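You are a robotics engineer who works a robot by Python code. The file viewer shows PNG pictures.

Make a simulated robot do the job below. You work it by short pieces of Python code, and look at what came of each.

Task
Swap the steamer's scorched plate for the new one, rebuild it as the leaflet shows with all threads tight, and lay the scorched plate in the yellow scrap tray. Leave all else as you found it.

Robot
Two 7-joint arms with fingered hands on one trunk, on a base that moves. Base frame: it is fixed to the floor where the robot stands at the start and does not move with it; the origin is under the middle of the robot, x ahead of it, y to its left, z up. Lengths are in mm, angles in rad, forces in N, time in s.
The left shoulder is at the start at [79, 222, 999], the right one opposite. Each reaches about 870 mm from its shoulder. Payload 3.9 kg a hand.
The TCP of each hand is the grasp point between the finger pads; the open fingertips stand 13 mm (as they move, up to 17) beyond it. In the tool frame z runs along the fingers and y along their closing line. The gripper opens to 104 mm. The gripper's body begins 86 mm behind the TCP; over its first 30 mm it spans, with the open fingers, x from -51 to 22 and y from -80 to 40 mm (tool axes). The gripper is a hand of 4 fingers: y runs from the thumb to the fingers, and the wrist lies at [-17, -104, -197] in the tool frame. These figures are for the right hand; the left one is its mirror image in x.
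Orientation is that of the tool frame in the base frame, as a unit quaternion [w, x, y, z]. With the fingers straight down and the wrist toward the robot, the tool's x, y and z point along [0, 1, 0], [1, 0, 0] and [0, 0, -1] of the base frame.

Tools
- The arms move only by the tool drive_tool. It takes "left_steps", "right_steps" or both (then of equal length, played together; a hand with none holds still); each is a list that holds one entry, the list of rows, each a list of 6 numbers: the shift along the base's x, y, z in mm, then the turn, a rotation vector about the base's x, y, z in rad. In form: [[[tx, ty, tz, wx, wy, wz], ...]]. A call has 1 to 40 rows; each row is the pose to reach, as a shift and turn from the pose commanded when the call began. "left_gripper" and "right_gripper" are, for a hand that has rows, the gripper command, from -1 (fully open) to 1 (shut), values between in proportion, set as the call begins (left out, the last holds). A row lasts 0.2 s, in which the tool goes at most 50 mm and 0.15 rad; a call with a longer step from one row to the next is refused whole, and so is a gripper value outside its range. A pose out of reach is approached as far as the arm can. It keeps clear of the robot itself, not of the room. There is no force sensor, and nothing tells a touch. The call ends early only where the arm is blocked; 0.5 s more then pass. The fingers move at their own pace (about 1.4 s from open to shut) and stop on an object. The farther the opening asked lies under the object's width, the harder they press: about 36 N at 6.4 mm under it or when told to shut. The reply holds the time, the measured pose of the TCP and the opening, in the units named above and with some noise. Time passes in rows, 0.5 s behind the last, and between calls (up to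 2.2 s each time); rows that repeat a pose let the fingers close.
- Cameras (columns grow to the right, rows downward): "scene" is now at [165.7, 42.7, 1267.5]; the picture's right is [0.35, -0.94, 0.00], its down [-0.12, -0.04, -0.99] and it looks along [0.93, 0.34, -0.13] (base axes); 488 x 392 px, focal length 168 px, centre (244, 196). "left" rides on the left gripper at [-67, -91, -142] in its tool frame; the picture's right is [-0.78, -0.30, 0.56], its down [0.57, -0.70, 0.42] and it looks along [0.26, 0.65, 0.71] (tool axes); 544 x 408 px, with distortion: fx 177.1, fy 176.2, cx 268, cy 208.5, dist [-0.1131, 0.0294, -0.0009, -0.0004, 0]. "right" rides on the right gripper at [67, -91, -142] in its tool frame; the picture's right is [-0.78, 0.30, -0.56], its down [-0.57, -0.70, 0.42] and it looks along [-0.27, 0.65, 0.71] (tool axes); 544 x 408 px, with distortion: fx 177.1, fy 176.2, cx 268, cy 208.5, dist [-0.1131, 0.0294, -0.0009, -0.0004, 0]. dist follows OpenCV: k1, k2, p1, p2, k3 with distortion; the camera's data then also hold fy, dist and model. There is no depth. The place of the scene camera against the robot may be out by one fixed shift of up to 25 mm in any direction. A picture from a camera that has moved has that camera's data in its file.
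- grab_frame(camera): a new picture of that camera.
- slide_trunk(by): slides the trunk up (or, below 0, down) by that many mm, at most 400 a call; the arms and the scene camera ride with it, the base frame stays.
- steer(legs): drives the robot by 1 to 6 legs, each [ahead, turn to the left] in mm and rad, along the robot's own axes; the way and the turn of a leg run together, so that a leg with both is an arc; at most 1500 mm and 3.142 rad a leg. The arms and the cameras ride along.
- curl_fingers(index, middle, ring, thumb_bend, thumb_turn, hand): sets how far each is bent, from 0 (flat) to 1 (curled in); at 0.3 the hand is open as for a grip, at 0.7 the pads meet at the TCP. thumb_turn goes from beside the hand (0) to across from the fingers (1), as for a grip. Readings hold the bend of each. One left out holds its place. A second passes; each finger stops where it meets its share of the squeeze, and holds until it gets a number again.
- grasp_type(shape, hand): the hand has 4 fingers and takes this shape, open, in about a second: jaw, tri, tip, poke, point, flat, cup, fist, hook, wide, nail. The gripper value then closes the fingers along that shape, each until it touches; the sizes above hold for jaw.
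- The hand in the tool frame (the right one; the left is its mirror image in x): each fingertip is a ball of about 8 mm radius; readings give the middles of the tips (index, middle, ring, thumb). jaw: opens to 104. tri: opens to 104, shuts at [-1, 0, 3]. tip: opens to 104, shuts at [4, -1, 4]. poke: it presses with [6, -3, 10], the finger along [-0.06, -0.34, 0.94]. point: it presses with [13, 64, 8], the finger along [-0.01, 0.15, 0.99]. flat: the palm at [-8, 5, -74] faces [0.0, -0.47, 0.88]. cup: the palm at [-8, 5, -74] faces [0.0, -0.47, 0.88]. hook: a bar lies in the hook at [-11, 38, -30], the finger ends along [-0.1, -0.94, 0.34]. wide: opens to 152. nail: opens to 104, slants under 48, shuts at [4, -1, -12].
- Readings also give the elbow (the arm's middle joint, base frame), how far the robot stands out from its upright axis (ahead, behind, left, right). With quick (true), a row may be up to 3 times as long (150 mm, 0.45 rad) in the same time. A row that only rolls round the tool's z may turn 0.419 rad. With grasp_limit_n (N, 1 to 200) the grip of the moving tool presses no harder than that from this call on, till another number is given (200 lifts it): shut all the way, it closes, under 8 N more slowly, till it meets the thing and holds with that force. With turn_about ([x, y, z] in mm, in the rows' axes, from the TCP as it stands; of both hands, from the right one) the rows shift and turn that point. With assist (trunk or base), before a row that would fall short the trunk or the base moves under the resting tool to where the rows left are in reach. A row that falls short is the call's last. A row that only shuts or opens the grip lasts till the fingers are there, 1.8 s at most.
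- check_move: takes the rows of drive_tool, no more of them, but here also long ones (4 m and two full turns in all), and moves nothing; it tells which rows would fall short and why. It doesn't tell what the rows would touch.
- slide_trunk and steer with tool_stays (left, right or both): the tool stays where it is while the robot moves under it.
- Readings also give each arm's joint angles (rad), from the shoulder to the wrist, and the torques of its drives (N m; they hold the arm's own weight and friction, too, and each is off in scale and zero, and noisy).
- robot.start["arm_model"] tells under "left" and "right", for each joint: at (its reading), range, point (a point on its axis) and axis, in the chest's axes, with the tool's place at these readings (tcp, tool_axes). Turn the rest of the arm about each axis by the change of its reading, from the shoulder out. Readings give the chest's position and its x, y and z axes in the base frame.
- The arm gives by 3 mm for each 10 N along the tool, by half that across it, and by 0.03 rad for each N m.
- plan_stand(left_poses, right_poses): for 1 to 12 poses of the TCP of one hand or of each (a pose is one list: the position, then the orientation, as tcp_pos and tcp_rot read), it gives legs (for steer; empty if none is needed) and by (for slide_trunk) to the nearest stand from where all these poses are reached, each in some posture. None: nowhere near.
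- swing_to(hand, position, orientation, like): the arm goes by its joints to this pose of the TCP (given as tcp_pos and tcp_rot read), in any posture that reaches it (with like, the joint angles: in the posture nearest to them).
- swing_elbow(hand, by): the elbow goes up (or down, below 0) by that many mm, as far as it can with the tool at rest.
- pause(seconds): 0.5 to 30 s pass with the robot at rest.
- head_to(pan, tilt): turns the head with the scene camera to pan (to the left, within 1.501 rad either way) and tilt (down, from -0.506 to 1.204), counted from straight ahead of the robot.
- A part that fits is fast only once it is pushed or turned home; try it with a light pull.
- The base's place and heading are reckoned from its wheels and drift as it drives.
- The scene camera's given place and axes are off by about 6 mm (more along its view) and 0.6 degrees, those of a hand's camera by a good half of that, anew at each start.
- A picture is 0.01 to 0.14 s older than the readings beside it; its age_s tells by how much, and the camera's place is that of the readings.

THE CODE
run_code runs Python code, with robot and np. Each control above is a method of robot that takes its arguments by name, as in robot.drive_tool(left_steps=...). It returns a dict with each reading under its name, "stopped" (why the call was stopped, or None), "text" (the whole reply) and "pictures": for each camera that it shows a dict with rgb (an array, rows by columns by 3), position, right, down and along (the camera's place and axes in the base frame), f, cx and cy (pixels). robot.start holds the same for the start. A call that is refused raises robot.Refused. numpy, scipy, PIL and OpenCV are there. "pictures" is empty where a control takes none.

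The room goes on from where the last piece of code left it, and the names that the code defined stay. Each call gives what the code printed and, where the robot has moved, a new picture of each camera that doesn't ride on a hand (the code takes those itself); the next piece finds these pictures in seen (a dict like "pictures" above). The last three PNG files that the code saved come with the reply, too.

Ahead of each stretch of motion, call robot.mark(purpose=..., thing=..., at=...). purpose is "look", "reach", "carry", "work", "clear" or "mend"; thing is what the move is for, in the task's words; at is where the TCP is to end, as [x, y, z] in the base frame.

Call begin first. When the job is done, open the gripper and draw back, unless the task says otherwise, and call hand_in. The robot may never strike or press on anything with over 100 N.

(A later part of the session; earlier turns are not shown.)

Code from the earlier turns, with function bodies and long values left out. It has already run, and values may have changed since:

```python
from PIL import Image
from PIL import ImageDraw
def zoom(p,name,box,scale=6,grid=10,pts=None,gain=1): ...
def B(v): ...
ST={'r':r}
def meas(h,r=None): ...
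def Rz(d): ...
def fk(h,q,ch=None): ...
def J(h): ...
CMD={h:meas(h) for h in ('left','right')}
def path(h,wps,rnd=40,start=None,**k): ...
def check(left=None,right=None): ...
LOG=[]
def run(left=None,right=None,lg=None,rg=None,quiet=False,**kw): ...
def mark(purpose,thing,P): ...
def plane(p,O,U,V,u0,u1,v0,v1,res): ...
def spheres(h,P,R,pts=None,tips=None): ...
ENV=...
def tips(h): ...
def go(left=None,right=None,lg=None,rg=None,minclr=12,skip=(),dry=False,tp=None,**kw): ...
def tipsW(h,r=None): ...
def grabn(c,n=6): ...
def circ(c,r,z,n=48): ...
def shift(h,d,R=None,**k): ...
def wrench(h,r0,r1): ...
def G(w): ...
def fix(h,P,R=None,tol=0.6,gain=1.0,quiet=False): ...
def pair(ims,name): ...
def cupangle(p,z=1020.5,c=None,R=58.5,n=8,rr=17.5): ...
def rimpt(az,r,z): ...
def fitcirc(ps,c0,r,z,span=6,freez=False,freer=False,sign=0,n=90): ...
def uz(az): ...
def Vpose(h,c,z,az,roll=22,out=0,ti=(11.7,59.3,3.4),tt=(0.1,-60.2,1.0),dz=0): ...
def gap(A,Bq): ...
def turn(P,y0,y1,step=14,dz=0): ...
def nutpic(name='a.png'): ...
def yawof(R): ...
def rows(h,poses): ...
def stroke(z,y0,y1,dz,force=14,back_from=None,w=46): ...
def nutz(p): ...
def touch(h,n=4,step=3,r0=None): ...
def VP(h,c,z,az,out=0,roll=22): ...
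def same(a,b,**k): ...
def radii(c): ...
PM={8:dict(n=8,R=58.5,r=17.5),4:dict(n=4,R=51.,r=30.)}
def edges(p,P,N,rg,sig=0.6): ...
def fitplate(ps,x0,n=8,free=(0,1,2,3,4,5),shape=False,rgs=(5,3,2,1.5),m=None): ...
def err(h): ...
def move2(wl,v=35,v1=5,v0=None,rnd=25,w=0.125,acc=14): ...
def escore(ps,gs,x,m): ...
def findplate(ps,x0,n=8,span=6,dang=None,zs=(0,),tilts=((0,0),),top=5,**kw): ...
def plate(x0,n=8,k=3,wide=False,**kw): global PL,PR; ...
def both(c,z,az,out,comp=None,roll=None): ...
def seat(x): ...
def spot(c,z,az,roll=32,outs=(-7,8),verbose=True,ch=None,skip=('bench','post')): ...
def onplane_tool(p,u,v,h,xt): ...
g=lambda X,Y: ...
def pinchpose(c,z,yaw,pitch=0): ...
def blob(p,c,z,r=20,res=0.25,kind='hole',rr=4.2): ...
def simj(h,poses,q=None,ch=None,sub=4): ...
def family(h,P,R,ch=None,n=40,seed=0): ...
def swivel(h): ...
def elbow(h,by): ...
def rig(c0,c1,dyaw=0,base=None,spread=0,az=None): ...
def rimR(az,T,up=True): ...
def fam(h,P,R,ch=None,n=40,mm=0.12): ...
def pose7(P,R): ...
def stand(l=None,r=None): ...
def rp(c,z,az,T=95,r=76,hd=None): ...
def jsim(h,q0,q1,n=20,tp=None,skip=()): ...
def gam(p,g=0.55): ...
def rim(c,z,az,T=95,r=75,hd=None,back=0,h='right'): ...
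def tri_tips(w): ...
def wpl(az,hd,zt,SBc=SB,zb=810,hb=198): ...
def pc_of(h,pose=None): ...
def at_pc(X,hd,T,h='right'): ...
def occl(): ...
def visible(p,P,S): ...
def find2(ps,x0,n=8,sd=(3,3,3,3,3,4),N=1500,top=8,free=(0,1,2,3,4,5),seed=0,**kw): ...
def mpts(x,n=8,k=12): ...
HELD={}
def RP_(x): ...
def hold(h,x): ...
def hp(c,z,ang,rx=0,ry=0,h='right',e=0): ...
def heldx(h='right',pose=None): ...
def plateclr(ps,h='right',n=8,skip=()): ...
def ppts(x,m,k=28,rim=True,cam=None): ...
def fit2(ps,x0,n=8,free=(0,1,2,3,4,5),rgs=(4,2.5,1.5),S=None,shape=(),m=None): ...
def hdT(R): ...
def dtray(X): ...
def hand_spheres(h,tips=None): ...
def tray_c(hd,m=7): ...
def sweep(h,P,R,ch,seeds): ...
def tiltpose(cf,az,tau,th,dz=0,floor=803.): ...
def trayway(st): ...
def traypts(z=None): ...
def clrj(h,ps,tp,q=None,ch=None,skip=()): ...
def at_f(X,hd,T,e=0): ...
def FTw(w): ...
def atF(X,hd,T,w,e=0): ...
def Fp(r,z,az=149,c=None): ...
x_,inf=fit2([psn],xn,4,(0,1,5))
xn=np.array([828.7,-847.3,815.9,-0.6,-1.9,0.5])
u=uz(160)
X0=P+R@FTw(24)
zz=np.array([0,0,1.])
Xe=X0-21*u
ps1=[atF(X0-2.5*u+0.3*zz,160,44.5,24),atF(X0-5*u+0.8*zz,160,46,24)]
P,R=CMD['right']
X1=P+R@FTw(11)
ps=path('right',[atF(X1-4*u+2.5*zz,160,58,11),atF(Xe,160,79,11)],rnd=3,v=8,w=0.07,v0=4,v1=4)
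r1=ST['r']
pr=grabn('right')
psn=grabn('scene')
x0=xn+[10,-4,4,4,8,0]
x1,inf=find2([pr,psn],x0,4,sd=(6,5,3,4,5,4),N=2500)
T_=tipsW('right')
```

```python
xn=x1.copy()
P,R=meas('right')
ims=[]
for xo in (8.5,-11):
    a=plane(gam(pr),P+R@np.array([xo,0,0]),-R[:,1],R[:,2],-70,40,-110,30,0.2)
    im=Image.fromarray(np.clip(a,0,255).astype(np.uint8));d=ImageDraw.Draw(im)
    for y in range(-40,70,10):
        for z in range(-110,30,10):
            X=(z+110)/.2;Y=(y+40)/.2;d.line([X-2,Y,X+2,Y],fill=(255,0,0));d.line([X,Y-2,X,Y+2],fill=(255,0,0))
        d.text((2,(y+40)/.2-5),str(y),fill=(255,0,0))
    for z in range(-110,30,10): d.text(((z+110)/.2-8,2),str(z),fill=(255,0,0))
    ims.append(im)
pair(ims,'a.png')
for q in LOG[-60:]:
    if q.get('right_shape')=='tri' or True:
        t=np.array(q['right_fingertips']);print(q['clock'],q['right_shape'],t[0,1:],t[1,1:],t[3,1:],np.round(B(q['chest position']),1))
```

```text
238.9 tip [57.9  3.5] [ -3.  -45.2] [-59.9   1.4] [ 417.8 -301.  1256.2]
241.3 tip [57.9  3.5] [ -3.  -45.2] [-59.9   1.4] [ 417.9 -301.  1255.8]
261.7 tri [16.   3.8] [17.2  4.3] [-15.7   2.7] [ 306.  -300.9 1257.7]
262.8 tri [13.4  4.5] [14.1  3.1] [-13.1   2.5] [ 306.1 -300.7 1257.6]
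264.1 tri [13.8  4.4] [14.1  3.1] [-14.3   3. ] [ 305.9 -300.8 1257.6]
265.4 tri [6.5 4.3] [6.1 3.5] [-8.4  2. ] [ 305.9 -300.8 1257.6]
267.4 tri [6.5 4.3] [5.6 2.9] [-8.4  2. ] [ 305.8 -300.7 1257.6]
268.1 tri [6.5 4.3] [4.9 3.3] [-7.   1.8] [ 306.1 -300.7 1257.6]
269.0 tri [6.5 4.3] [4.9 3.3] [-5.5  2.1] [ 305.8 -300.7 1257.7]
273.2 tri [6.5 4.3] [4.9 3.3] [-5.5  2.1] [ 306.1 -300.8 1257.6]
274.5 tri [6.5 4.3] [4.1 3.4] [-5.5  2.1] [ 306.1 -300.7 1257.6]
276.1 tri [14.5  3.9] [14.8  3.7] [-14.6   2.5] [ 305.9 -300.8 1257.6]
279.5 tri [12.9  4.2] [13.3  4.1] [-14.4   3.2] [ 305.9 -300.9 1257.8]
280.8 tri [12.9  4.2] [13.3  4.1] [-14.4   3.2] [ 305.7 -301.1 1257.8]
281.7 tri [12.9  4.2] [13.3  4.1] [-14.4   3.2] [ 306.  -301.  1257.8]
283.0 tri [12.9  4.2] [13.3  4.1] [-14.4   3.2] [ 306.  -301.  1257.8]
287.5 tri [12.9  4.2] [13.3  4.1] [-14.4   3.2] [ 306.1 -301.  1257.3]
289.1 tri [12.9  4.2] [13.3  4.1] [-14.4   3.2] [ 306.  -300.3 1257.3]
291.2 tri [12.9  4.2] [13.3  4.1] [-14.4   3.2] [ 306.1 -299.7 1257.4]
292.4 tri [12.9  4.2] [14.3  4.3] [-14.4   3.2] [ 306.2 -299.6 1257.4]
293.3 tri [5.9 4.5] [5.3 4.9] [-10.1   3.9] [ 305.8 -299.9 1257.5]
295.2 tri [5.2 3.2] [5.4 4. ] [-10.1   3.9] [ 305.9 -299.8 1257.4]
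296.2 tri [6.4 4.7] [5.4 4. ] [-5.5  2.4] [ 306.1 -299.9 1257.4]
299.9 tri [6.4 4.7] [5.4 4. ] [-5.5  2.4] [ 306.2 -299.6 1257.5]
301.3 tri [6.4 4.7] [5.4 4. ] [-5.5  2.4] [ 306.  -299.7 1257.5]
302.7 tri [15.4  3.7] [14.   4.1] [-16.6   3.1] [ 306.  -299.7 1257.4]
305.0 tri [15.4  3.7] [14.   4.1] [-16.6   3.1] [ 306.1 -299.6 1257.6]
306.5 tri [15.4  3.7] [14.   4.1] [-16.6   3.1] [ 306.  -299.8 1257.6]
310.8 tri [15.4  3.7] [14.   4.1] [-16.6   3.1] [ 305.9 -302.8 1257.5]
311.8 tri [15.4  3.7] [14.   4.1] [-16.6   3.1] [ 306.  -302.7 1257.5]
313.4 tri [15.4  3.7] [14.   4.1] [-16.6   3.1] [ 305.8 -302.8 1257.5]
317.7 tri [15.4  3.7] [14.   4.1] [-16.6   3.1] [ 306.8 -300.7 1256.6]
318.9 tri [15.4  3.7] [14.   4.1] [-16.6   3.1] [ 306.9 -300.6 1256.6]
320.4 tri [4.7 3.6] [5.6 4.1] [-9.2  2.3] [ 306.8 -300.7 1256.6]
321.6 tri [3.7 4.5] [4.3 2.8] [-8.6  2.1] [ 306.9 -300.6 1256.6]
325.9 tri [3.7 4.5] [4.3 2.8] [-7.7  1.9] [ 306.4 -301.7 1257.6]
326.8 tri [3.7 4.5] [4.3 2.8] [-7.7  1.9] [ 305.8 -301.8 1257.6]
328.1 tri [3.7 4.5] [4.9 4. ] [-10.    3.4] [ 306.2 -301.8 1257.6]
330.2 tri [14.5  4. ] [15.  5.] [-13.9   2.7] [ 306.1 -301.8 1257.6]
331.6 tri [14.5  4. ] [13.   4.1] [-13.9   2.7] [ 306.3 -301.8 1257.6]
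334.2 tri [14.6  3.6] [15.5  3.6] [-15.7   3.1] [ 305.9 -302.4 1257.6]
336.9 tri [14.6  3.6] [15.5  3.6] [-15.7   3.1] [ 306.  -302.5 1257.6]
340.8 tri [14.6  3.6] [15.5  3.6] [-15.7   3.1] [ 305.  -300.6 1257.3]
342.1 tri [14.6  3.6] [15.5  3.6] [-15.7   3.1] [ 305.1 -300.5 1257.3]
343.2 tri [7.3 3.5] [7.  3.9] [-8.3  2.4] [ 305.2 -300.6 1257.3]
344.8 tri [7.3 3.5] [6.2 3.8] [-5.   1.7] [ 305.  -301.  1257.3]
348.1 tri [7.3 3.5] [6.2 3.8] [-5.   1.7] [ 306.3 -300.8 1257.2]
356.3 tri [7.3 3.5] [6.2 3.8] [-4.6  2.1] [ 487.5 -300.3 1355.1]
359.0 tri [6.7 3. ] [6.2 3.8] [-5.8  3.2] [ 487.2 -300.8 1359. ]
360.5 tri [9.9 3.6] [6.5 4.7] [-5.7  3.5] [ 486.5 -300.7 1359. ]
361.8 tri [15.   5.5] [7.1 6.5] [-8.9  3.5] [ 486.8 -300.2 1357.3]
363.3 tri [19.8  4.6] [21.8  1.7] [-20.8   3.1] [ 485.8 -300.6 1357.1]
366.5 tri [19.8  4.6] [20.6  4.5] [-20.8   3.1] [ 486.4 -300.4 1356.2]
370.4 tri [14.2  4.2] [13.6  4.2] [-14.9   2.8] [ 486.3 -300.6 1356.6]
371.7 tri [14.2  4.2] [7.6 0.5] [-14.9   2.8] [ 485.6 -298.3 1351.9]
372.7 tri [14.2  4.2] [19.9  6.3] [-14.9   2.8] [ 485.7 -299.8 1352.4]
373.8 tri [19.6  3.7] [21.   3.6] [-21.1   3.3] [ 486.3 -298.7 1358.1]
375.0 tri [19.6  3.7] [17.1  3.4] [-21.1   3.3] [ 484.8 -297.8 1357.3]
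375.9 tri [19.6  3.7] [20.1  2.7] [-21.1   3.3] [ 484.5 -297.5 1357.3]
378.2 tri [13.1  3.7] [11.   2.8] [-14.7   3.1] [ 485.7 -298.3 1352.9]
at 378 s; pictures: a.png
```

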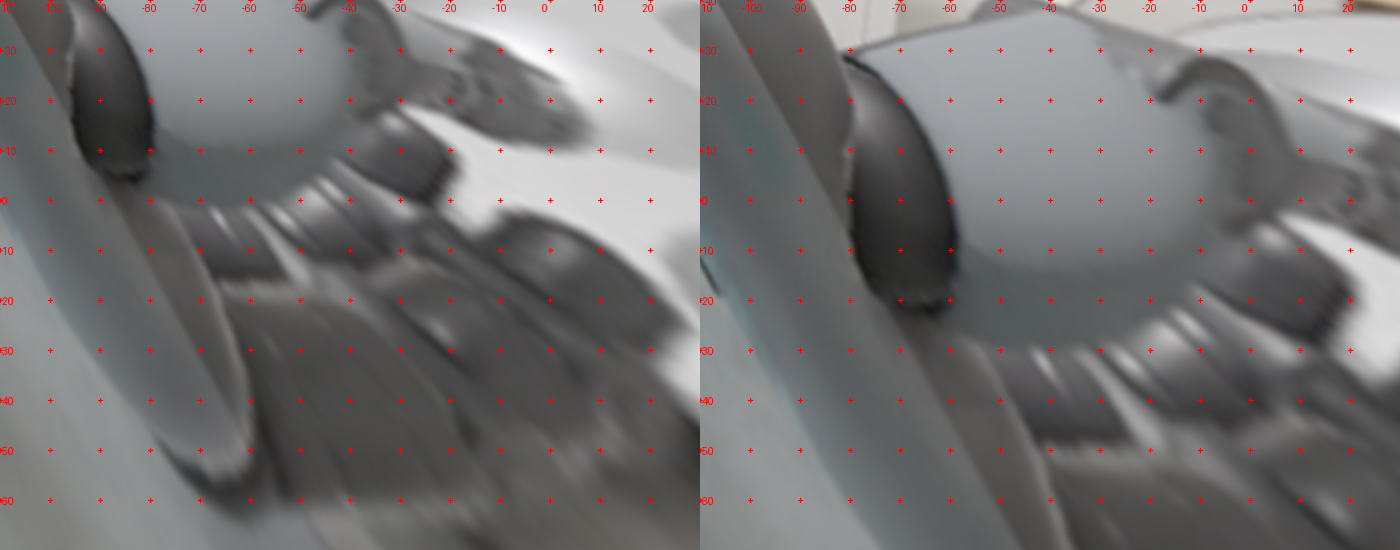

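```python
x1,inf=find2([pr],xn,4,sd=(2,2,1.5,1.5,1.5,1.5),N=800);print(x1.round(1),inf)
xn=np.array([846.6,-851.1,817.0,1.2,-1.5,0.4])
e=np.array([0,1.,2.])
mark('mend','new plate',atF(Fp(97,809),160,46,36)[0])
ps=path('right',[atF(Fp(100,830),160,68,11,e),atF(Fp(103,828),160,52,11,e)],rnd=10,v=16,w=0.11)
go(right=ps,tp={'right':tri_tips(11)},skip=('bench','new','side'),minclr=5)
ps=path('right',[atF(Fp(101,813),160,46,36,e),atF(Fp(96,809.5),160,46,36,e)],rnd=3,v=6,w=0.06,v0=4,v1=3);print(len(ps))
r1=ST['r']
go(right=ps,rg=G(36),tp={'right':tri_tips(36)},skip=('bench','new','side'),minclr=5)
def rep(x0,sd=(3,3,1.5,1.5,1.5,2),N=800):
    global pr,psn,x1,T_
    print('err',err('right').round(1),np.round(hdT(meas('right')[1]),1),tipsW('right').round(1).tolist(),ST['r']['right_fingertips'],J('right').round(2),np.round(B(ST['r']['chest position']),1))
    pr=grabn('right');psn=grabn('scene')
    x1,inf=find2([pr,psn],x0,4,sd=sd,N=N);print(x1.round(1),inf)
    T_=tipsW('right');L=(T_-x1[:3])@RP_(x1);print('r',np.hypot(*L[:,:2].T).round(1),'az',np.degrees(np.arctan2(L[:,1],L[:,0])).round(1),'z',L[:,2].round(1))
    zoom(gam(pr),'a.png',(110,170,340,380),5,10,pts=np.r_[T_,mpts(x1,4)])
rep(xn)
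```

```text
[ 848.4 -851.5  816.3    1.3   -1.9    0.3] {'med': 0.21, 'n': 215, 'good': 186, 'spread': np.float64(0.0)}
sim right 5 err 0.0 margin 0.62 q [ 0.2   1.71 -1.61  1.9  -0.3  -0.29 -0.87] elbow [ 577. -811. 1368.] {'leaflet': (25, 14, 0), 'leafback': (64, 14, 1)}
right t 380.3 P [ 762.68 -802.05  839.1 ] dP [-0.16 -0.08 -0.44] dR [ 0.12 -0.13  0.22] open 11.7 q [ 0.48  1.71 -1.92  1.87 -0.47 -0.28 -0.67] tq [ 3.06 11.6   1.97  1.39 -0.23 -0.11  0.05]
4
sim right 4 err 0.0 margin 0.59 q [ 0.4   1.69 -1.74  1.92  0.23 -0.29 -1.35] elbow [ 594. -811. 1364.] {'leaflet': (24, 14, 3), 'leafback': (58, 25, 3)}
right t 381.6 P [ 778.46 -808.41  829.9 ] dP [0.17 0.61 0.49] dR [ 0.35  0.19 -0.04] open 34.8 q [ 0.77  1.67 -2.18  1.86 -0.03 -0.2  -1.03] tq [ 4.76  8.34  1.41  0.45  0.05 -0.23 -0.02]
err [0.2 0.6 0.5] [160.2  45.7] [[761.0, -811.2, 808.5], [769.0, -793.9, 810.9], [756.8, -768.9, 872.5], [798.2, -816.1, 847.8]] [[8.7, 26.1, 3.9], [-10.3, 23.3, 3.4], [-29.9, -6.7, -53.9], [0.4, -27.6, 2.6]] [ 0.77  1.67 -2.18  1.86 -0.03 -0.2  -1.03] [ 484.9 -299.2 1351.5]
[ 847.2 -851.8  815.     1.2   -1.5    0.5] {'med': 0.28, 'n': 396, 'good': 313, 'spread': np.float64(0.1)}
r [ 95.3  97.3 122.4  60.4] az [154.4 143.  136.  142.4] z [-5.1 -3.3 58.1 33.4]
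at 382 s; pictures: scene, a.png
```

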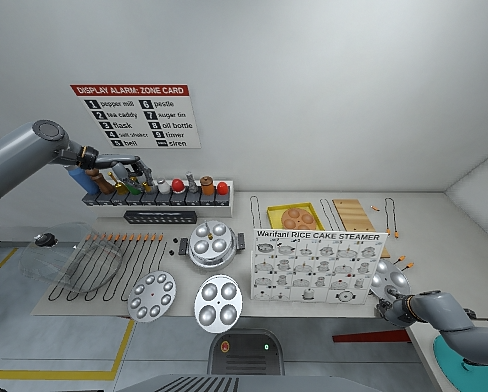

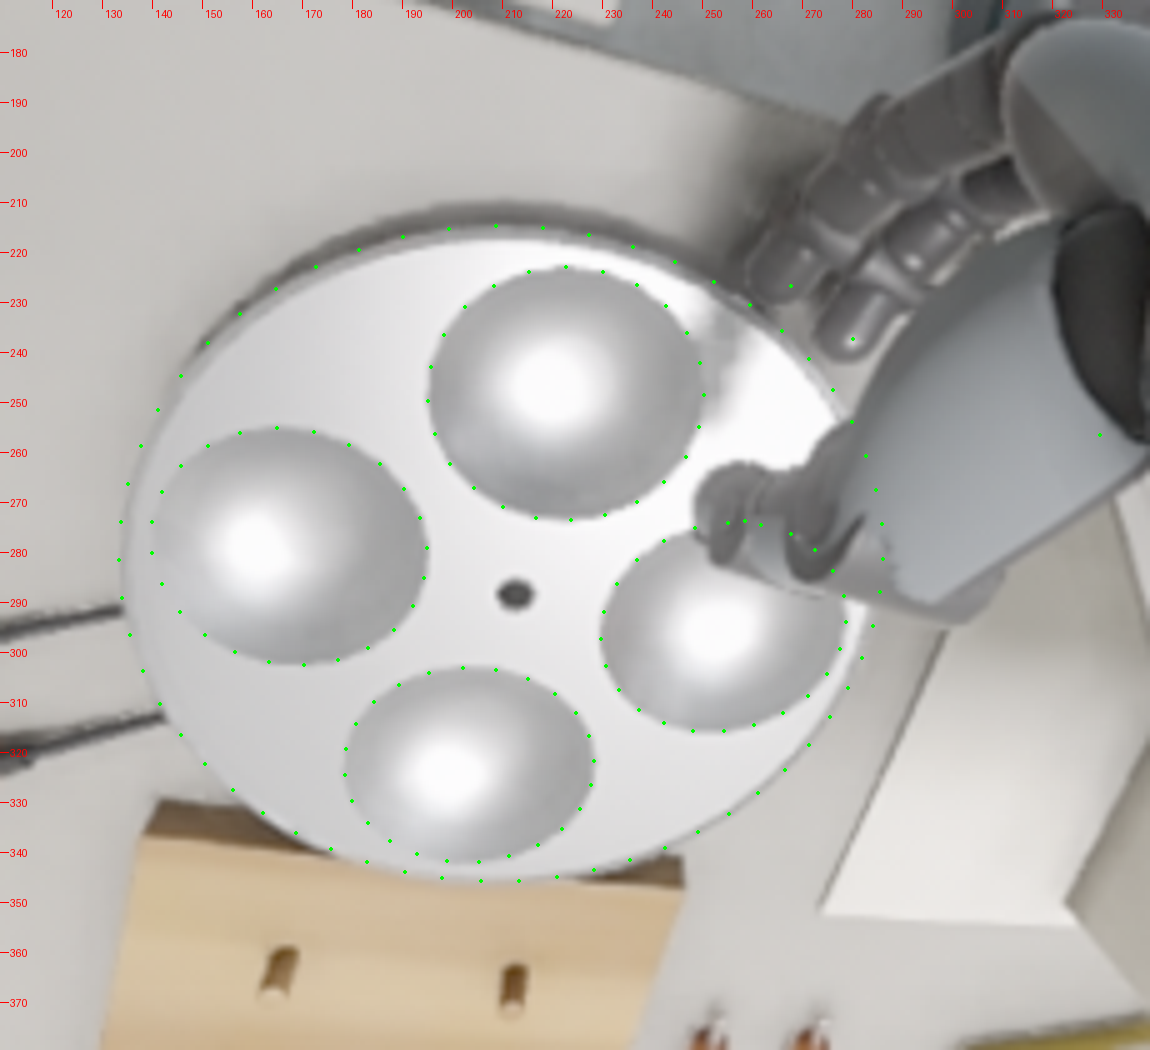

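```python
xn=x1.copy()
P,R=CMD['right'];u=uz(160)
mark('reach','new plate',P-5.5*u)
go(right=[(P-3*u,R),(P-5.5*u,R)],tp={'right':tri_tips(36)},skip=('bench','new','side'),minclr=5)
rep(xn)
```

```text
sim right 2 err 0.0 margin 0.53 q [ 0.56  1.68 -1.92  1.9   0.2  -0.26 -1.29] elbow [ 604. -809. 1366.] {'leaflet': (22, 14, 1), 'leafback': (55, 25, 1)}
right t 382.3 P [ 781.05 -810.7   832.1 ] dP [-2.42  0.21  2.69] dR [ 0.4   0.44 -0.15] open 35.8 q [ 0.8   1.67 -2.21  1.86  0.01 -0.2  -1.05] tq [ 5.34  7.86  1.62  0.3   0.06 -0.33 -0.03]
err [-2.4  0.2  2.7] [160.1  45.4] [[763.5, -813.4, 810.7], [770.4, -795.2, 811.2], [759.6, -771.2, 874.8], [800.8, -818.4, 849.9]] [[8.7, 26.1, 3.9], [-10.8, 25.7, 3.8], [-29.9, -6.7, -53.9], [0.4, -27.6, 2.6]] [ 0.8   1.66 -2.21  1.86  0.   -0.2  -1.05] [ 486.2 -298.6 1352. ]
[ 848.2 -852.1  816.5    1.3   -2.     0.5] {'med': 0.27, 'n': 379, 'good': 277, 'spread': np.float64(0.1)}
r [ 93.2  96.5 119.4  57.7] az [155.1 143.5 136.  142.9] z [-3.7 -3.9 59.5 34.3]
at 382 s; pictures: scene, a.png
```

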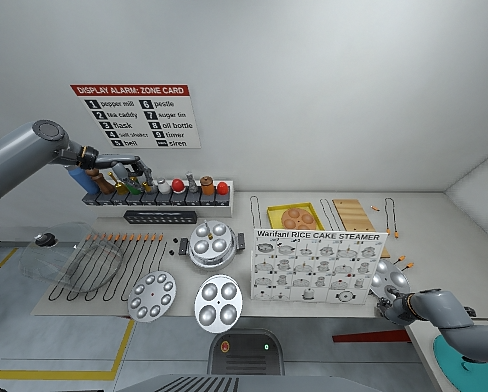

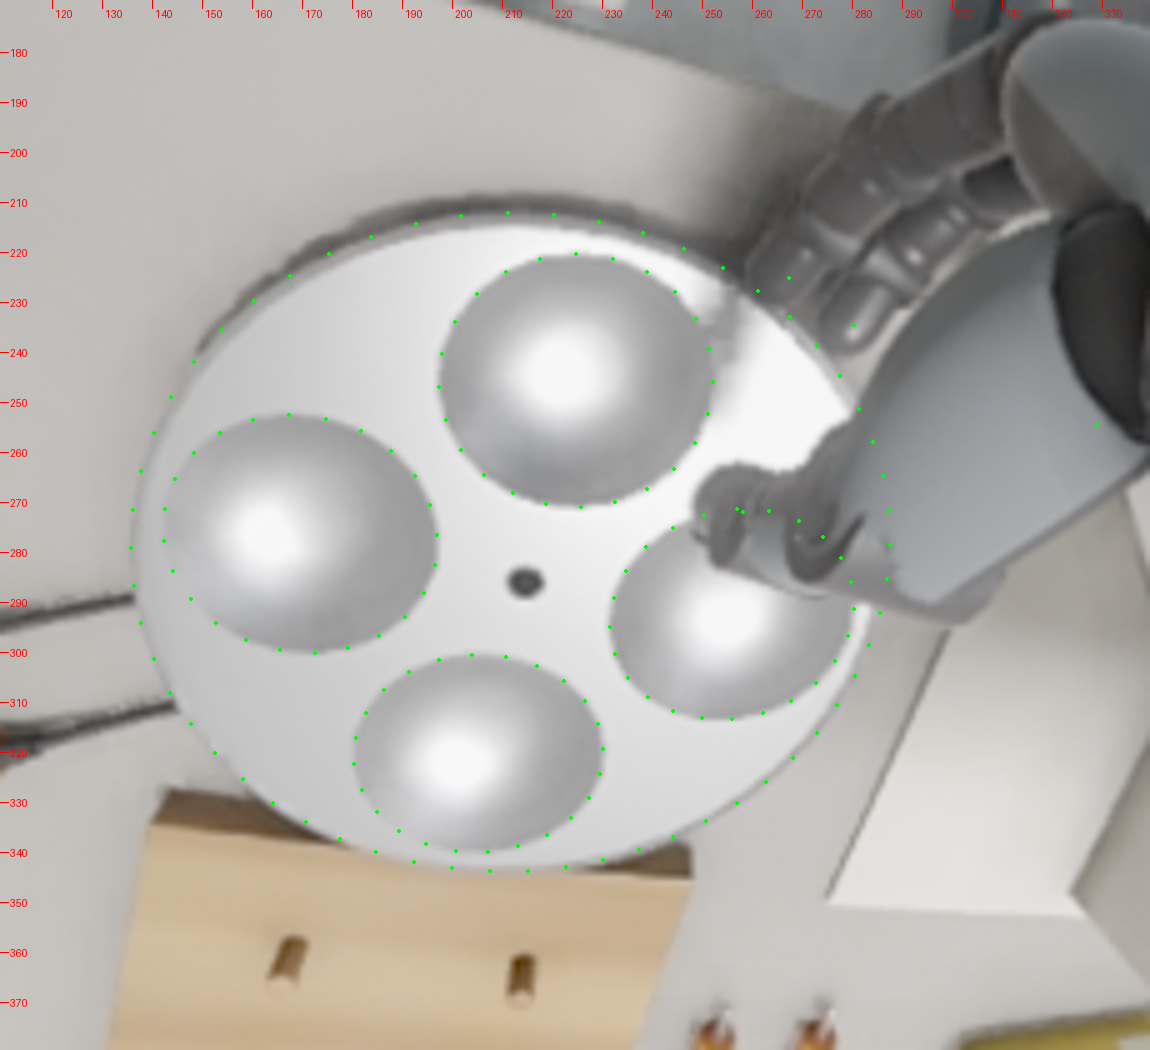

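```python
P,R=CMD['right'];u=uz(160)
go(right=[(P-2*u-2*zz,R),(P-3.5*u-3*zz,R)],tp={'right':tri_tips(36)},skip=('bench','new','side'),minclr=5)
rep(xn)
```

```text
sim right 2 err 0.0 margin 0.52 q [ 0.57  1.67 -1.93  1.88  0.2  -0.25 -1.28] elbow [ 608. -808. 1364.] {'leaflet': (20, 14, 1), 'leafback': (54, 25, 0)}
right t 383.2 P [ 781.39 -810.19  829.2 ] dP [-5.37  1.91  2.79] dR [ 0.78  0.76 -0.05] open 36.0 q [ 0.82  1.65 -2.23  1.84  0.03 -0.18 -1.07] tq [ 5.52  6.37  2.18 -0.47  0.09 -0.29 -0.02]
err [-5.4  1.9  2.8] [160.4  45. ] [[763.7, -812.8, 807.9], [771.8, -794.4, 811.6], [760.2, -771.0, 872.3], [801.3, -818.0, 846.9]] [[8.7, 26.1, 3.9], [-11.4, 22.7, 2.3], [-29.9, -6.7, -53.9], [0.4, -27.6, 2.6]] [ 0.82  1.65 -2.23  1.84  0.03 -0.18 -1.07] [ 484.5 -297.8 1353.7]
[ 847.1 -850.8  816.9    1.5   -1.7    0.6] {'med': 0.23, 'n': 384, 'good': 306, 'spread': np.float64(0.0)}
r [ 91.8  94.1 117.8  56.1] az [155.1 142.7 135.8 142.6] z [-7.5 -4.5 55.9 30.5]
at 383 s; pictures: scene, a.png
```

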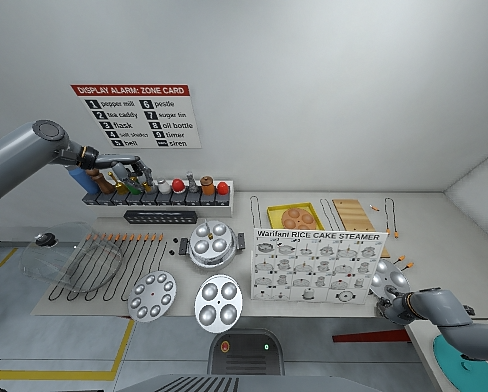

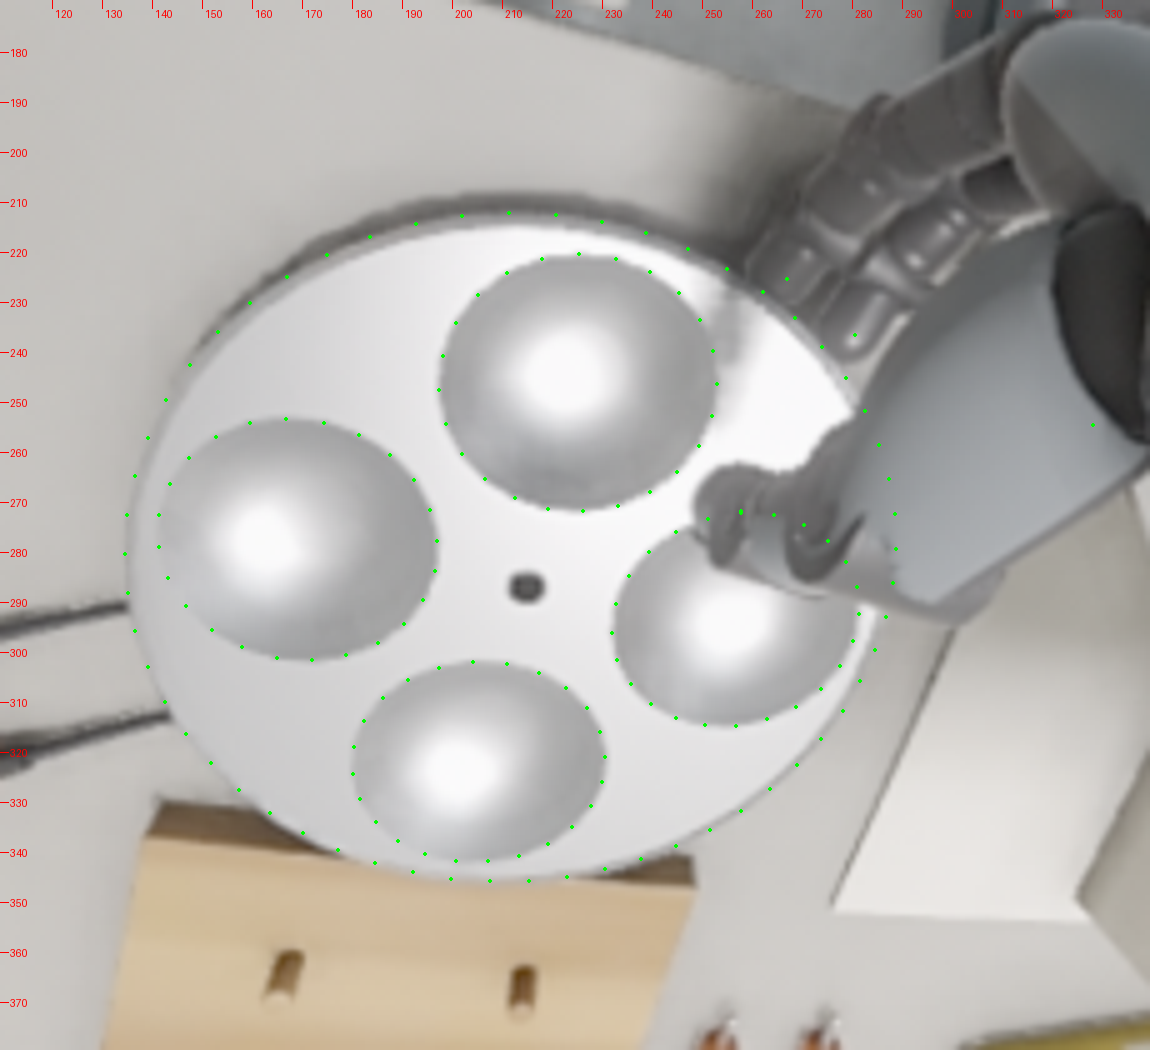

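```python
P,R=CMD['right']
mark('work','new plate',P)
run(right=[(P,R)],rg=G(13))
rep(xn+[6,-2,3,1,3,0],sd=(5,4,3,3,4,3),N=2500)
zoom(gam(psn),'b.png',(340,240,440,340),10,10,pts=np.r_[T_,mpts(x1,4)])
```

```text
right t 385.1 P [ 787.45 -812.32  826.2 ] dP [ 0.7  -0.21 -0.21] dR [ 0.03 -0.11 -0.03] open 12.7 q [ 0.77  1.64 -2.17  1.83 -0.02 -0.2  -1.02] tq [ 4.58 10.    2.27  1.06 -0.25 -0.07  0.09]
err [ 0.7 -0.2 -0.2] [160.   46.1] [[778.9, -818.6, 815.6], [785.9, -800.0, 816.4], [758.0, -769.7, 874.4], [791.2, -814.5, 830.8]] [[8.8, 11.7, 3.1], [-11.0, 11.0, 2.7], [-30.0, -5.4, -63.9], [0.8, -6.3, -0.1]] [ 0.77  1.64 -2.17  1.83 -0.02 -0.2  -1.02] [ 485.3 -300.7 1353.2]
[ 851.1 -852.4  818.1    2.1    3.6   -1.2] {'med': 0.27, 'n': 402, 'good': 321, 'spread': np.float64(0.0)}
r [ 79.3  83.3 128.2  71.6] az [156.  142.3 139.9 148.9] z [-8.2 -7.7 47.3  7.5]
at 385 s; pictures: scene, a.png, b.png
```

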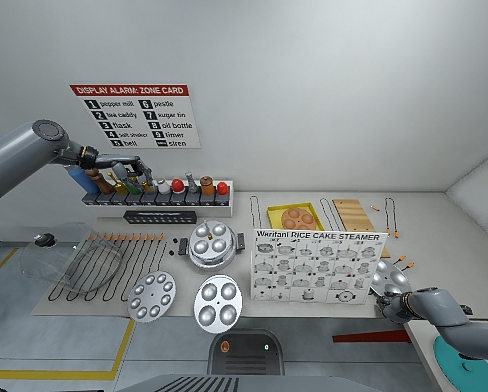

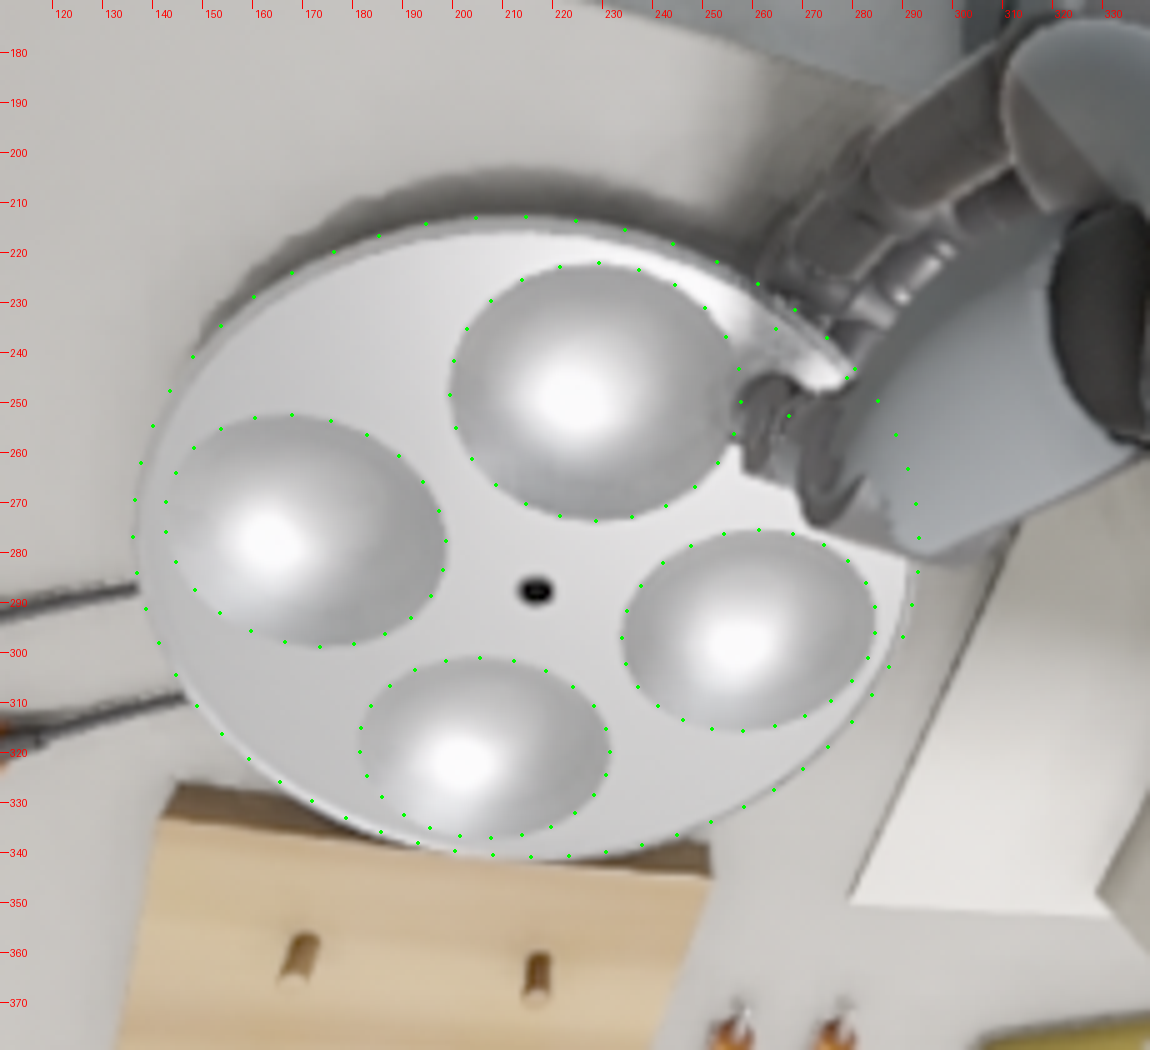

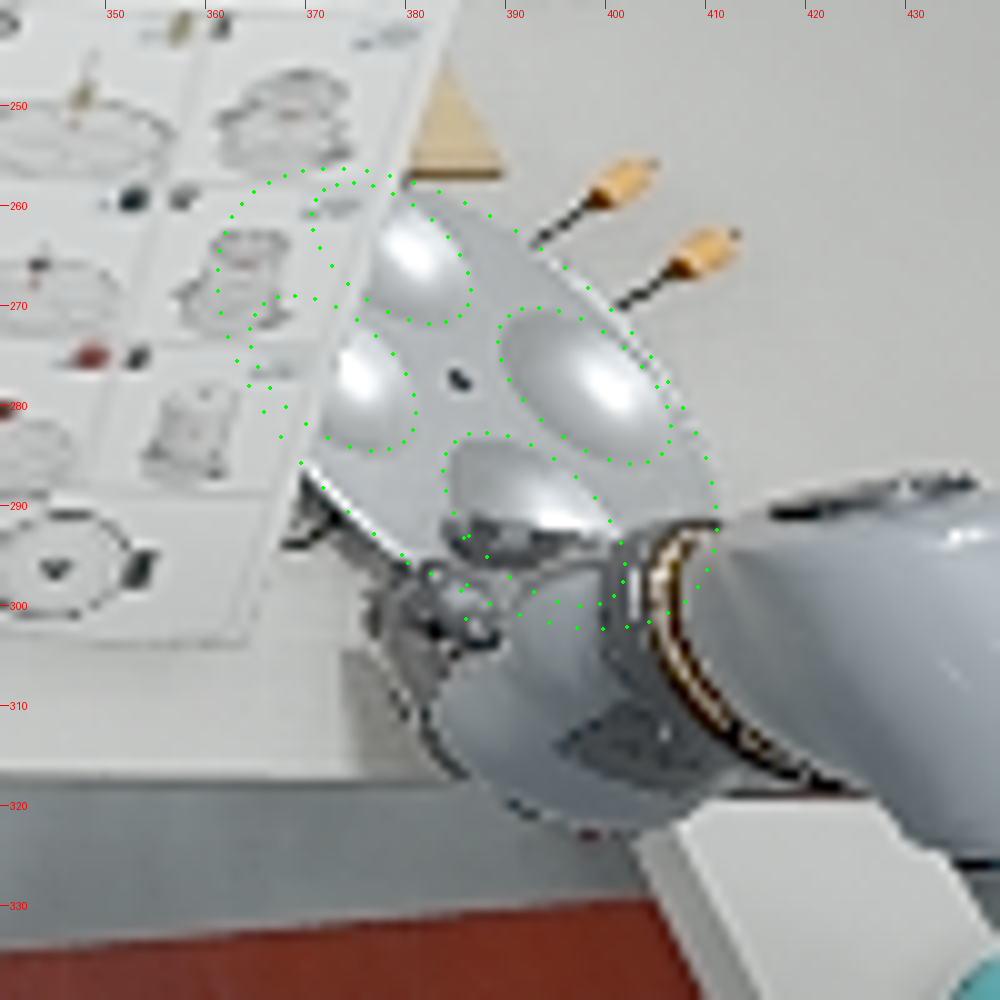

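```python
xn=x1.copy()
X=pc_of('right');print(X.round(1),ST['r']['right_bend'])
mark('work','new plate',at_pc(X+5*u+22*zz,160,80)[0])
ps=path('right',[at_pc(X+1*u+6*zz,160,58),at_pc(X+5*u+22*zz,160,80)],rnd=4,v=8,w=0.08,v0=3,v1=4)
print(len(ps));Q=clrj('right',ps,tri_tips(3),skip=('new',))
go(right=ps,rg=1,tp={'right':tri_tips(3)},skip=('bench','new','side'),minclr=5,grasp_limit_n=6)
rep(xn+[-3,1,6,3,7,0],sd=(4,4,3,3,4,3),N=2500)
```

```text
[ 789.9 -812.2  824.2] [0.69, 0.69, 1.0, 0.65, 1.0]
8
least-motion 0.2 [ 0.14  1.54 -1.66  1.69 -1.   -0.78 -0.23] {'bench': (9, 17, 7), 'side': (57, 3, 7), 'leaflet': (19, 14, 2), 'leafback': (55, 25, 0)}
sim right 8 err 0.0 margin 0.68 q [-0.16  1.51 -1.29  1.69 -1.03 -0.7  -0.31] elbow [ 543. -810. 1309.] {'leaflet': (19, 14, 2), 'leafback': (55, 25, 0)}
right t 387.2 P [ 783.91 -810.69  846.4 ] dP [ 2.53 -0.55  0.05] dR [ 0.01  0.04 -0.09] open 2.1 q [ 0.1   1.54 -1.61  1.69 -1.   -0.76 -0.24] tq [ 2.48 11.96  1.4   1.92 -0.1  -0.76 -0.07]
err [ 2.5 -0.5  0.1] [159.9  80. ] [[783.1, -818.3, 836.6], [789.7, -801.0, 837.8], [735.3, -760.6, 861.9], [786.5, -812.7, 852.7]] [[7.4, 9.3, 3.5], [-11.1, 8.1, 3.6], [-30.3, -4.3, -64.6], [1.0, -6.8, 2.0]] [ 0.1   1.54 -1.61  1.69 -1.   -0.76 -0.24] [ 485.3 -300.9 1353.2]
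[ 847.6 -850.   827.4    9.2   11.7   -3. ] {'med': 0.23, 'n': 377, 'good': 280, 'spread': np.float64(0.1)}
r [ 71.9  76.  147.6  75.7] az [155.9 141.8 143.6 150.3] z [-9.1 -9.3 -3.4  6.3]
at 387 s; pictures: scene, a.png
```

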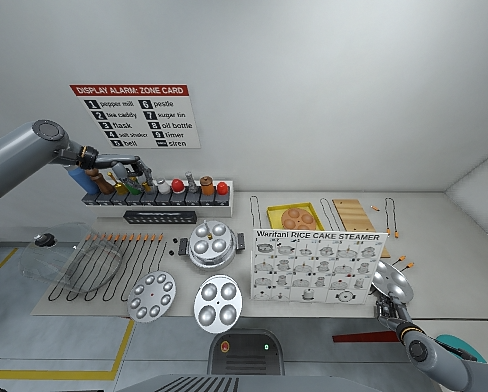

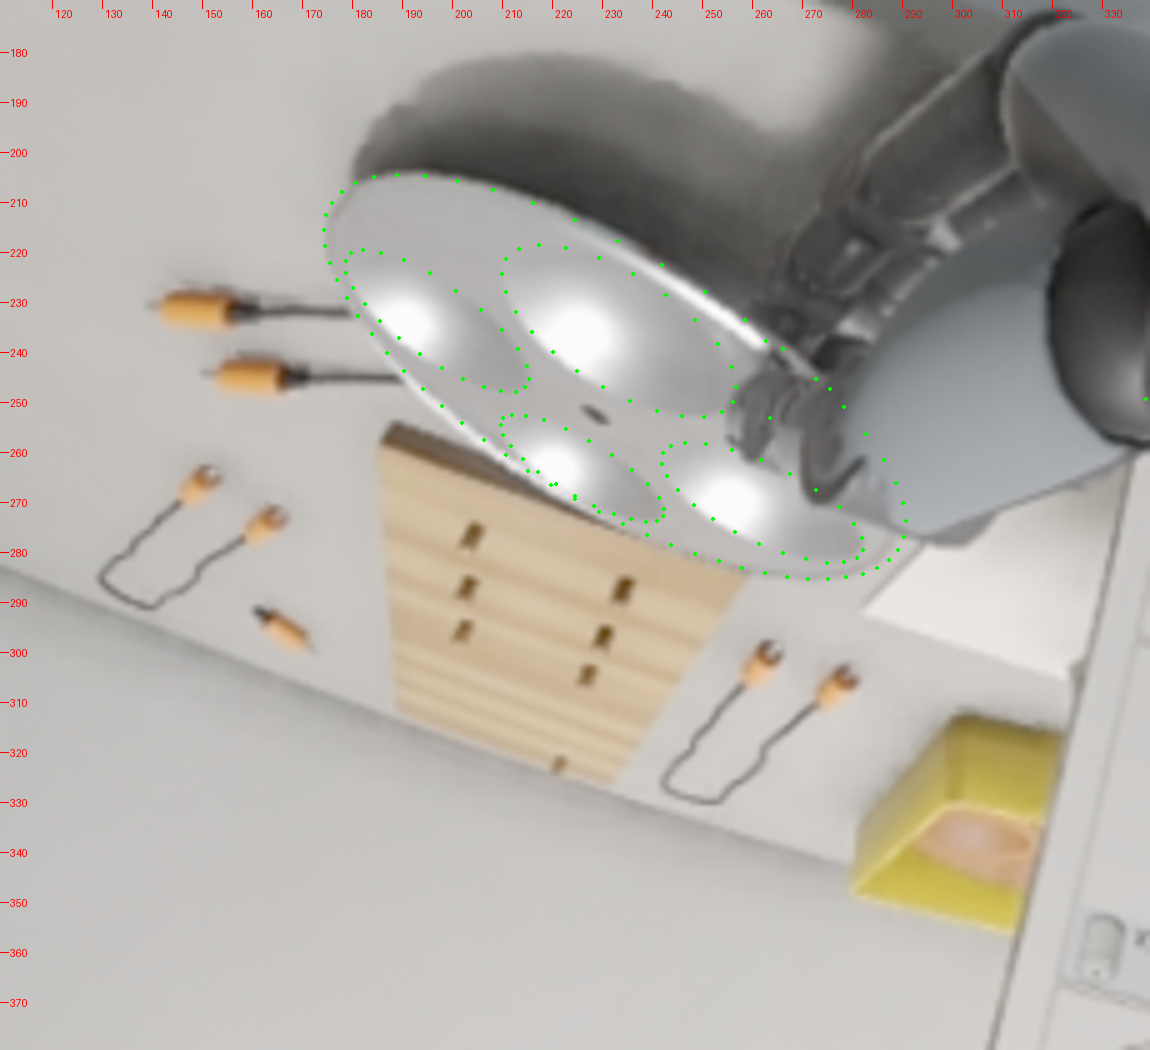

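```python
xn=x1.copy()
X=pc_of('right')
mark('carry','new plate',at_pc(X+8*u+45*zz+[0,-6,0],160,90)[0])
run(right=[CMD['right']]*2,rg=1,grasp_limit_n=36)
ps=path('right',[at_pc(X+3*u+14*zz+[0,-1,0],160,84),at_pc(X+8*u+45*zz+[0,-6,0],160,90)],rnd=6,v=16,w=0.08,v0=4,v1=6)
go(right=ps,tp={'right':tri_tips(3)},skip=('bench','new','side'),minclr=5)
rep(xn+[-4,-8,57,-6,-9,0],sd=(4,4,4,4,4,3),N=2500)
hold('right',x1);print(HELD['right'][0].round(1))
```

```text
right t 388.1 P [ 782.84 -810.86  845.7 ] dP [ 1.47 -0.72 -0.65] dR [ 0.16 -0.08  0.06] open 0.0 q [ 0.1   1.54 -1.61  1.69 -1.01 -0.77 -0.23] tq [ 2.57 13.16  1.99  1.46 -0.26 -1.03  0.  ]
sim right 4 err 0.0 margin 0.77 q [-0.1   1.57 -1.43  1.75 -1.11 -0.95 -0.22] elbow [ 550. -813. 1325.] {'leaflet': (21, 14, 0), 'leafback': (65, 15, 0)}
right t 389.3 P [ 772.88 -813.88  889.9 ] dP [-1.01 -0.46 -0.8 ] dR [ 0.11 -0.04 -0.05] open 0.0 q [ 0.04  1.58 -1.6   1.75 -1.09 -0.99 -0.18] tq [ 1.6  12.24  1.31  1.73 -0.24 -1.18 -0.09]
err [-1.  -0.5 -0.8] [159.9  90. ] [[773.8, -821.5, 880.5], [779.5, -804.8, 883.3], [722.6, -763.3, 894.3], [773.0, -814.5, 893.8]] [[6.9, 9.4, 3.5], [-10.8, 6.6, 3.1], [-30.3, -4.3, -64.6], [0.5, -3.9, 0.3]] [ 0.04  1.58 -1.6   1.74 -1.09 -0.99 -0.18] [ 485.3 -300.9 1353.2]
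[ 838.9 -855.1  893.     3.7   -5.7   -1.6] {'med': 0.22, 'n': 436, 'good': 348, 'spread': np.float64(0.1)}
r [ 73.9  78.2 148.1  77.4] az [155.3 142.2 143.3 149.9] z [-8.1 -6.9  6.9  4.7]
[16.1 -3.1 76.2]
at 389 s; pictures: scene, a.png
```

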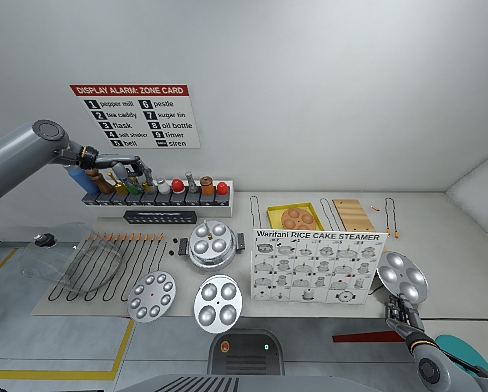

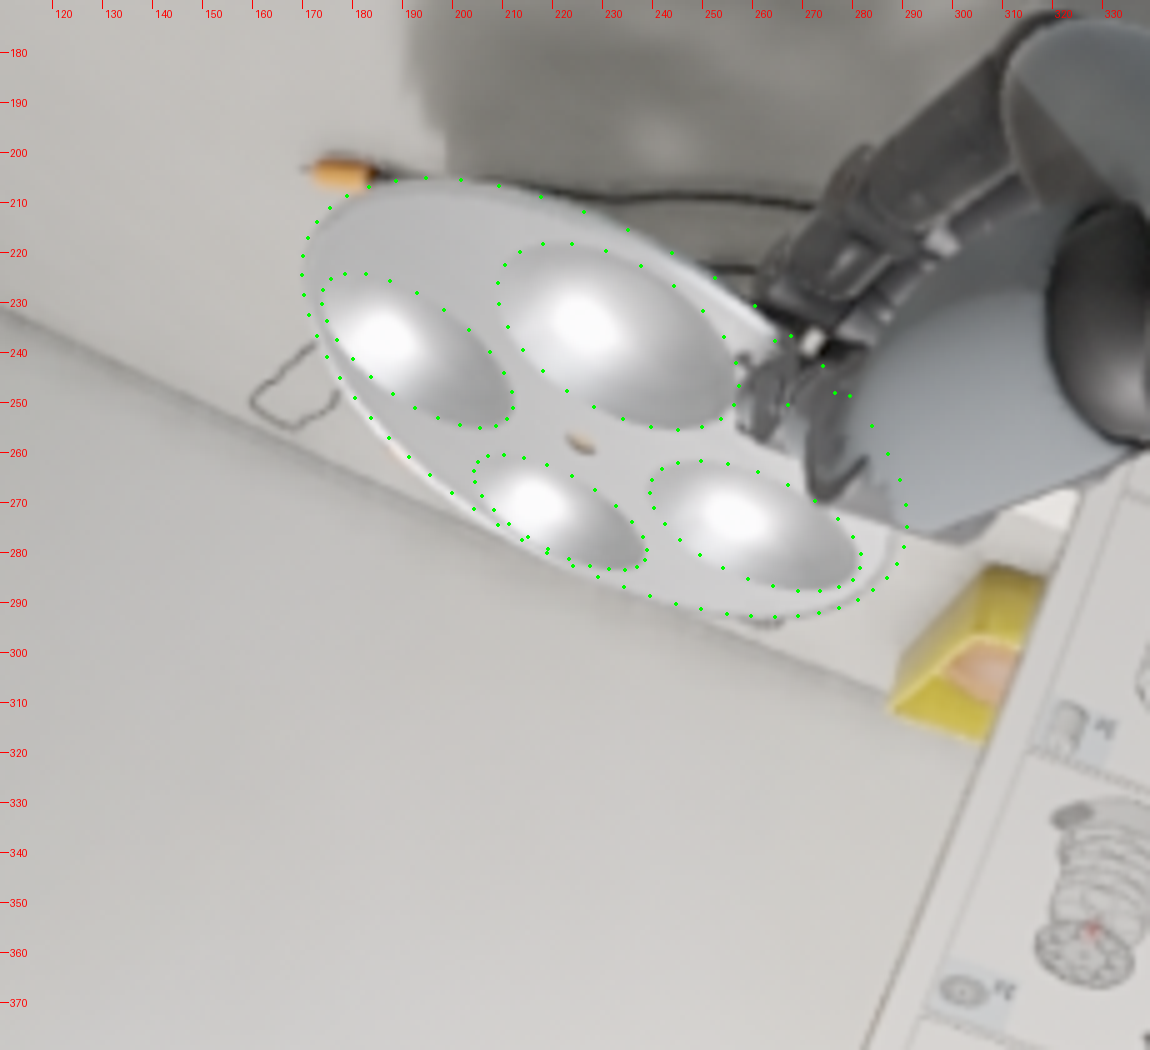

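```python
ENV.pop('new',None)
def legpts(legs,n=8):
    p=B(np.r_[ST['r']['robot x, y, heading'][:2],0])[:2];th=ST['r']['robot x, y, heading'][2]-0.43;out=[(p.copy(),th)]
    for d,t in legs:
        for k in range(n):
            p=p+d/n*np.array([np.cos(th+t/n/2),np.sin(th+t/n/2)]);th+=t/n;out.append((p.copy(),th))
    return out
def drivesim(legs,S):
    L=legpts(legs);p0,t0=L[0];best={}
    for i,(p,t) in enumerate(L):
        X=(S[:,:3]-np.r_[p0,0])@Rz(np.degrees(t-t0)).T+np.r_[p,0]
        for k,f in ENV.items():
            v=float((f(X)-S[:,3]).min())
            if k not in best or v<best[k][0]:best[k]=(round(v),i)
    print('drive',{k:v for k,v in best.items() if v[0]<200},L[-1][0].round(1),round(L[-1][1],3))
    return L[-1]
legs=[[-38,-0.62],[-130,0],[-38,0.62]]
for c,z,an in (((960,-760),1200,-2),((1000,-680),1230,2),((1040,-600),1230,6)):
    wps=[hp((845,-858),1090,-2),hp(c,z,an)]
    ps=path('right',wps,rnd=80)
    Q=clrj('right',ps,tri_tips(3));plateclr(ps,n=4);print(Q[::3].round(2))
    P,R=ps[-1];x=heldx('right',ps[-1])
    S=np.r_[spheres('right',P,R,fk('right',Q[-1])[2],tri_tips(3)),np.c_[circ(x,80,z-6,16),np.full(16,9)],spheres('left',*CMD['left'],fk('left',J('left'))[2],tips('left'))]
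    pe,te=drivesim(legs,S)
    print(check(right=ps)[:80])
print(CMD['left'][0])
```

```text
least-motion 42.0 [ 0.29  2.56 -1.2   2.5  -0.65 -0.43 -0.35] {'bench': (58, 17, 0), 'leaflet': (43, 14, 0)}
plate {'leaflet': (27, 1)}
[[ 0.04  1.65 -1.6   1.82 -1.08 -0.98 -0.21]
 [ 0.07  2.08 -1.58  2.19 -1.04 -0.88 -0.24]
 [-0.03  2.56 -1.29  2.5  -0.88 -0.72 -0.16]
 [ 0.29  2.56 -1.24  2.5  -0.71 -0.45 -0.32]]
drive {'wall': (134, 8), 'leaflet': (100, 0), 'leafback': (113, 0), 'shelf': (55, 1), 'dome': (140, 24), 'post': (100, 18)} [ 307.7 -205. ] 0.009
right hand would fall short: row 9, 10, 11 (row 9: joint 1, 4 at its end (1 is a
least-motion 62.5 [ 0.2   2.56 -0.87  2.5  -0.5  -0.34 -0.36] {'bench': (58, 17, 0), 'leaflet': (43, 14, 0)}
plate {'leaflet': (27, 1)}
[[ 0.04  1.65 -1.6   1.82 -1.08 -0.98 -0.21]
 [ 0.07  2.08 -1.58  2.19 -1.04 -0.89 -0.24]
 [-0.11  2.56 -1.23  2.5  -0.9  -0.77 -0.13]
 [ 0.23  2.56 -1.16  2.5  -0.82 -0.43 -0.22]
 [ 0.2   2.56 -0.87  2.5  -0.5  -0.34 -0.36]]
drive {'wall': (134, 8), 'leaflet': (101, 16), 'leafback': (143, 13), 'shelf': (55, 1), 'dome': (140, 24), 'post': (100, 18)} [ 307.7 -205. ] 0.009
right hand would fall short: row 8, 9, 10, 11, 12, 13 (row 8: joint 1, 4 at its 
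least-motion 61.8 [-1.14  2.22  0.95  2.5   0.7  -1.24 -1.32] {'bench': (57, 17, 0), 'leaflet': (43, 14, 0)}
plate {'leaflet': (27, 1)}
[[ 0.04  1.65 -1.6   1.82 -1.08 -0.98 -0.21]
 [ 0.07  2.06 -1.58  2.18 -1.04 -0.89 -0.25]
 [-0.24  2.56 -1.13  2.5  -0.88 -0.83 -0.11]
 [-0.05  2.56 -0.96  2.5  -0.8  -0.59 -0.16]
 [-0.17  2.56 -0.44  2.5  -0.24 -0.52 -0.47]]
drive {'wall': (134, 8), 'leaflet': (101, 16), 'leafback': (143, 13), 'shelf': (55, 1), 'dome': (140, 24), 'post': (100, 18)} [ 307.7 -205. ] 0.009
right hand would fall short: row 8, 9, 10, 11, 12, 13, 14, 15 (row 8: joint 1, 4
[1030.18   35.26 1149.  ]
at 389 s; pictures: scene
```

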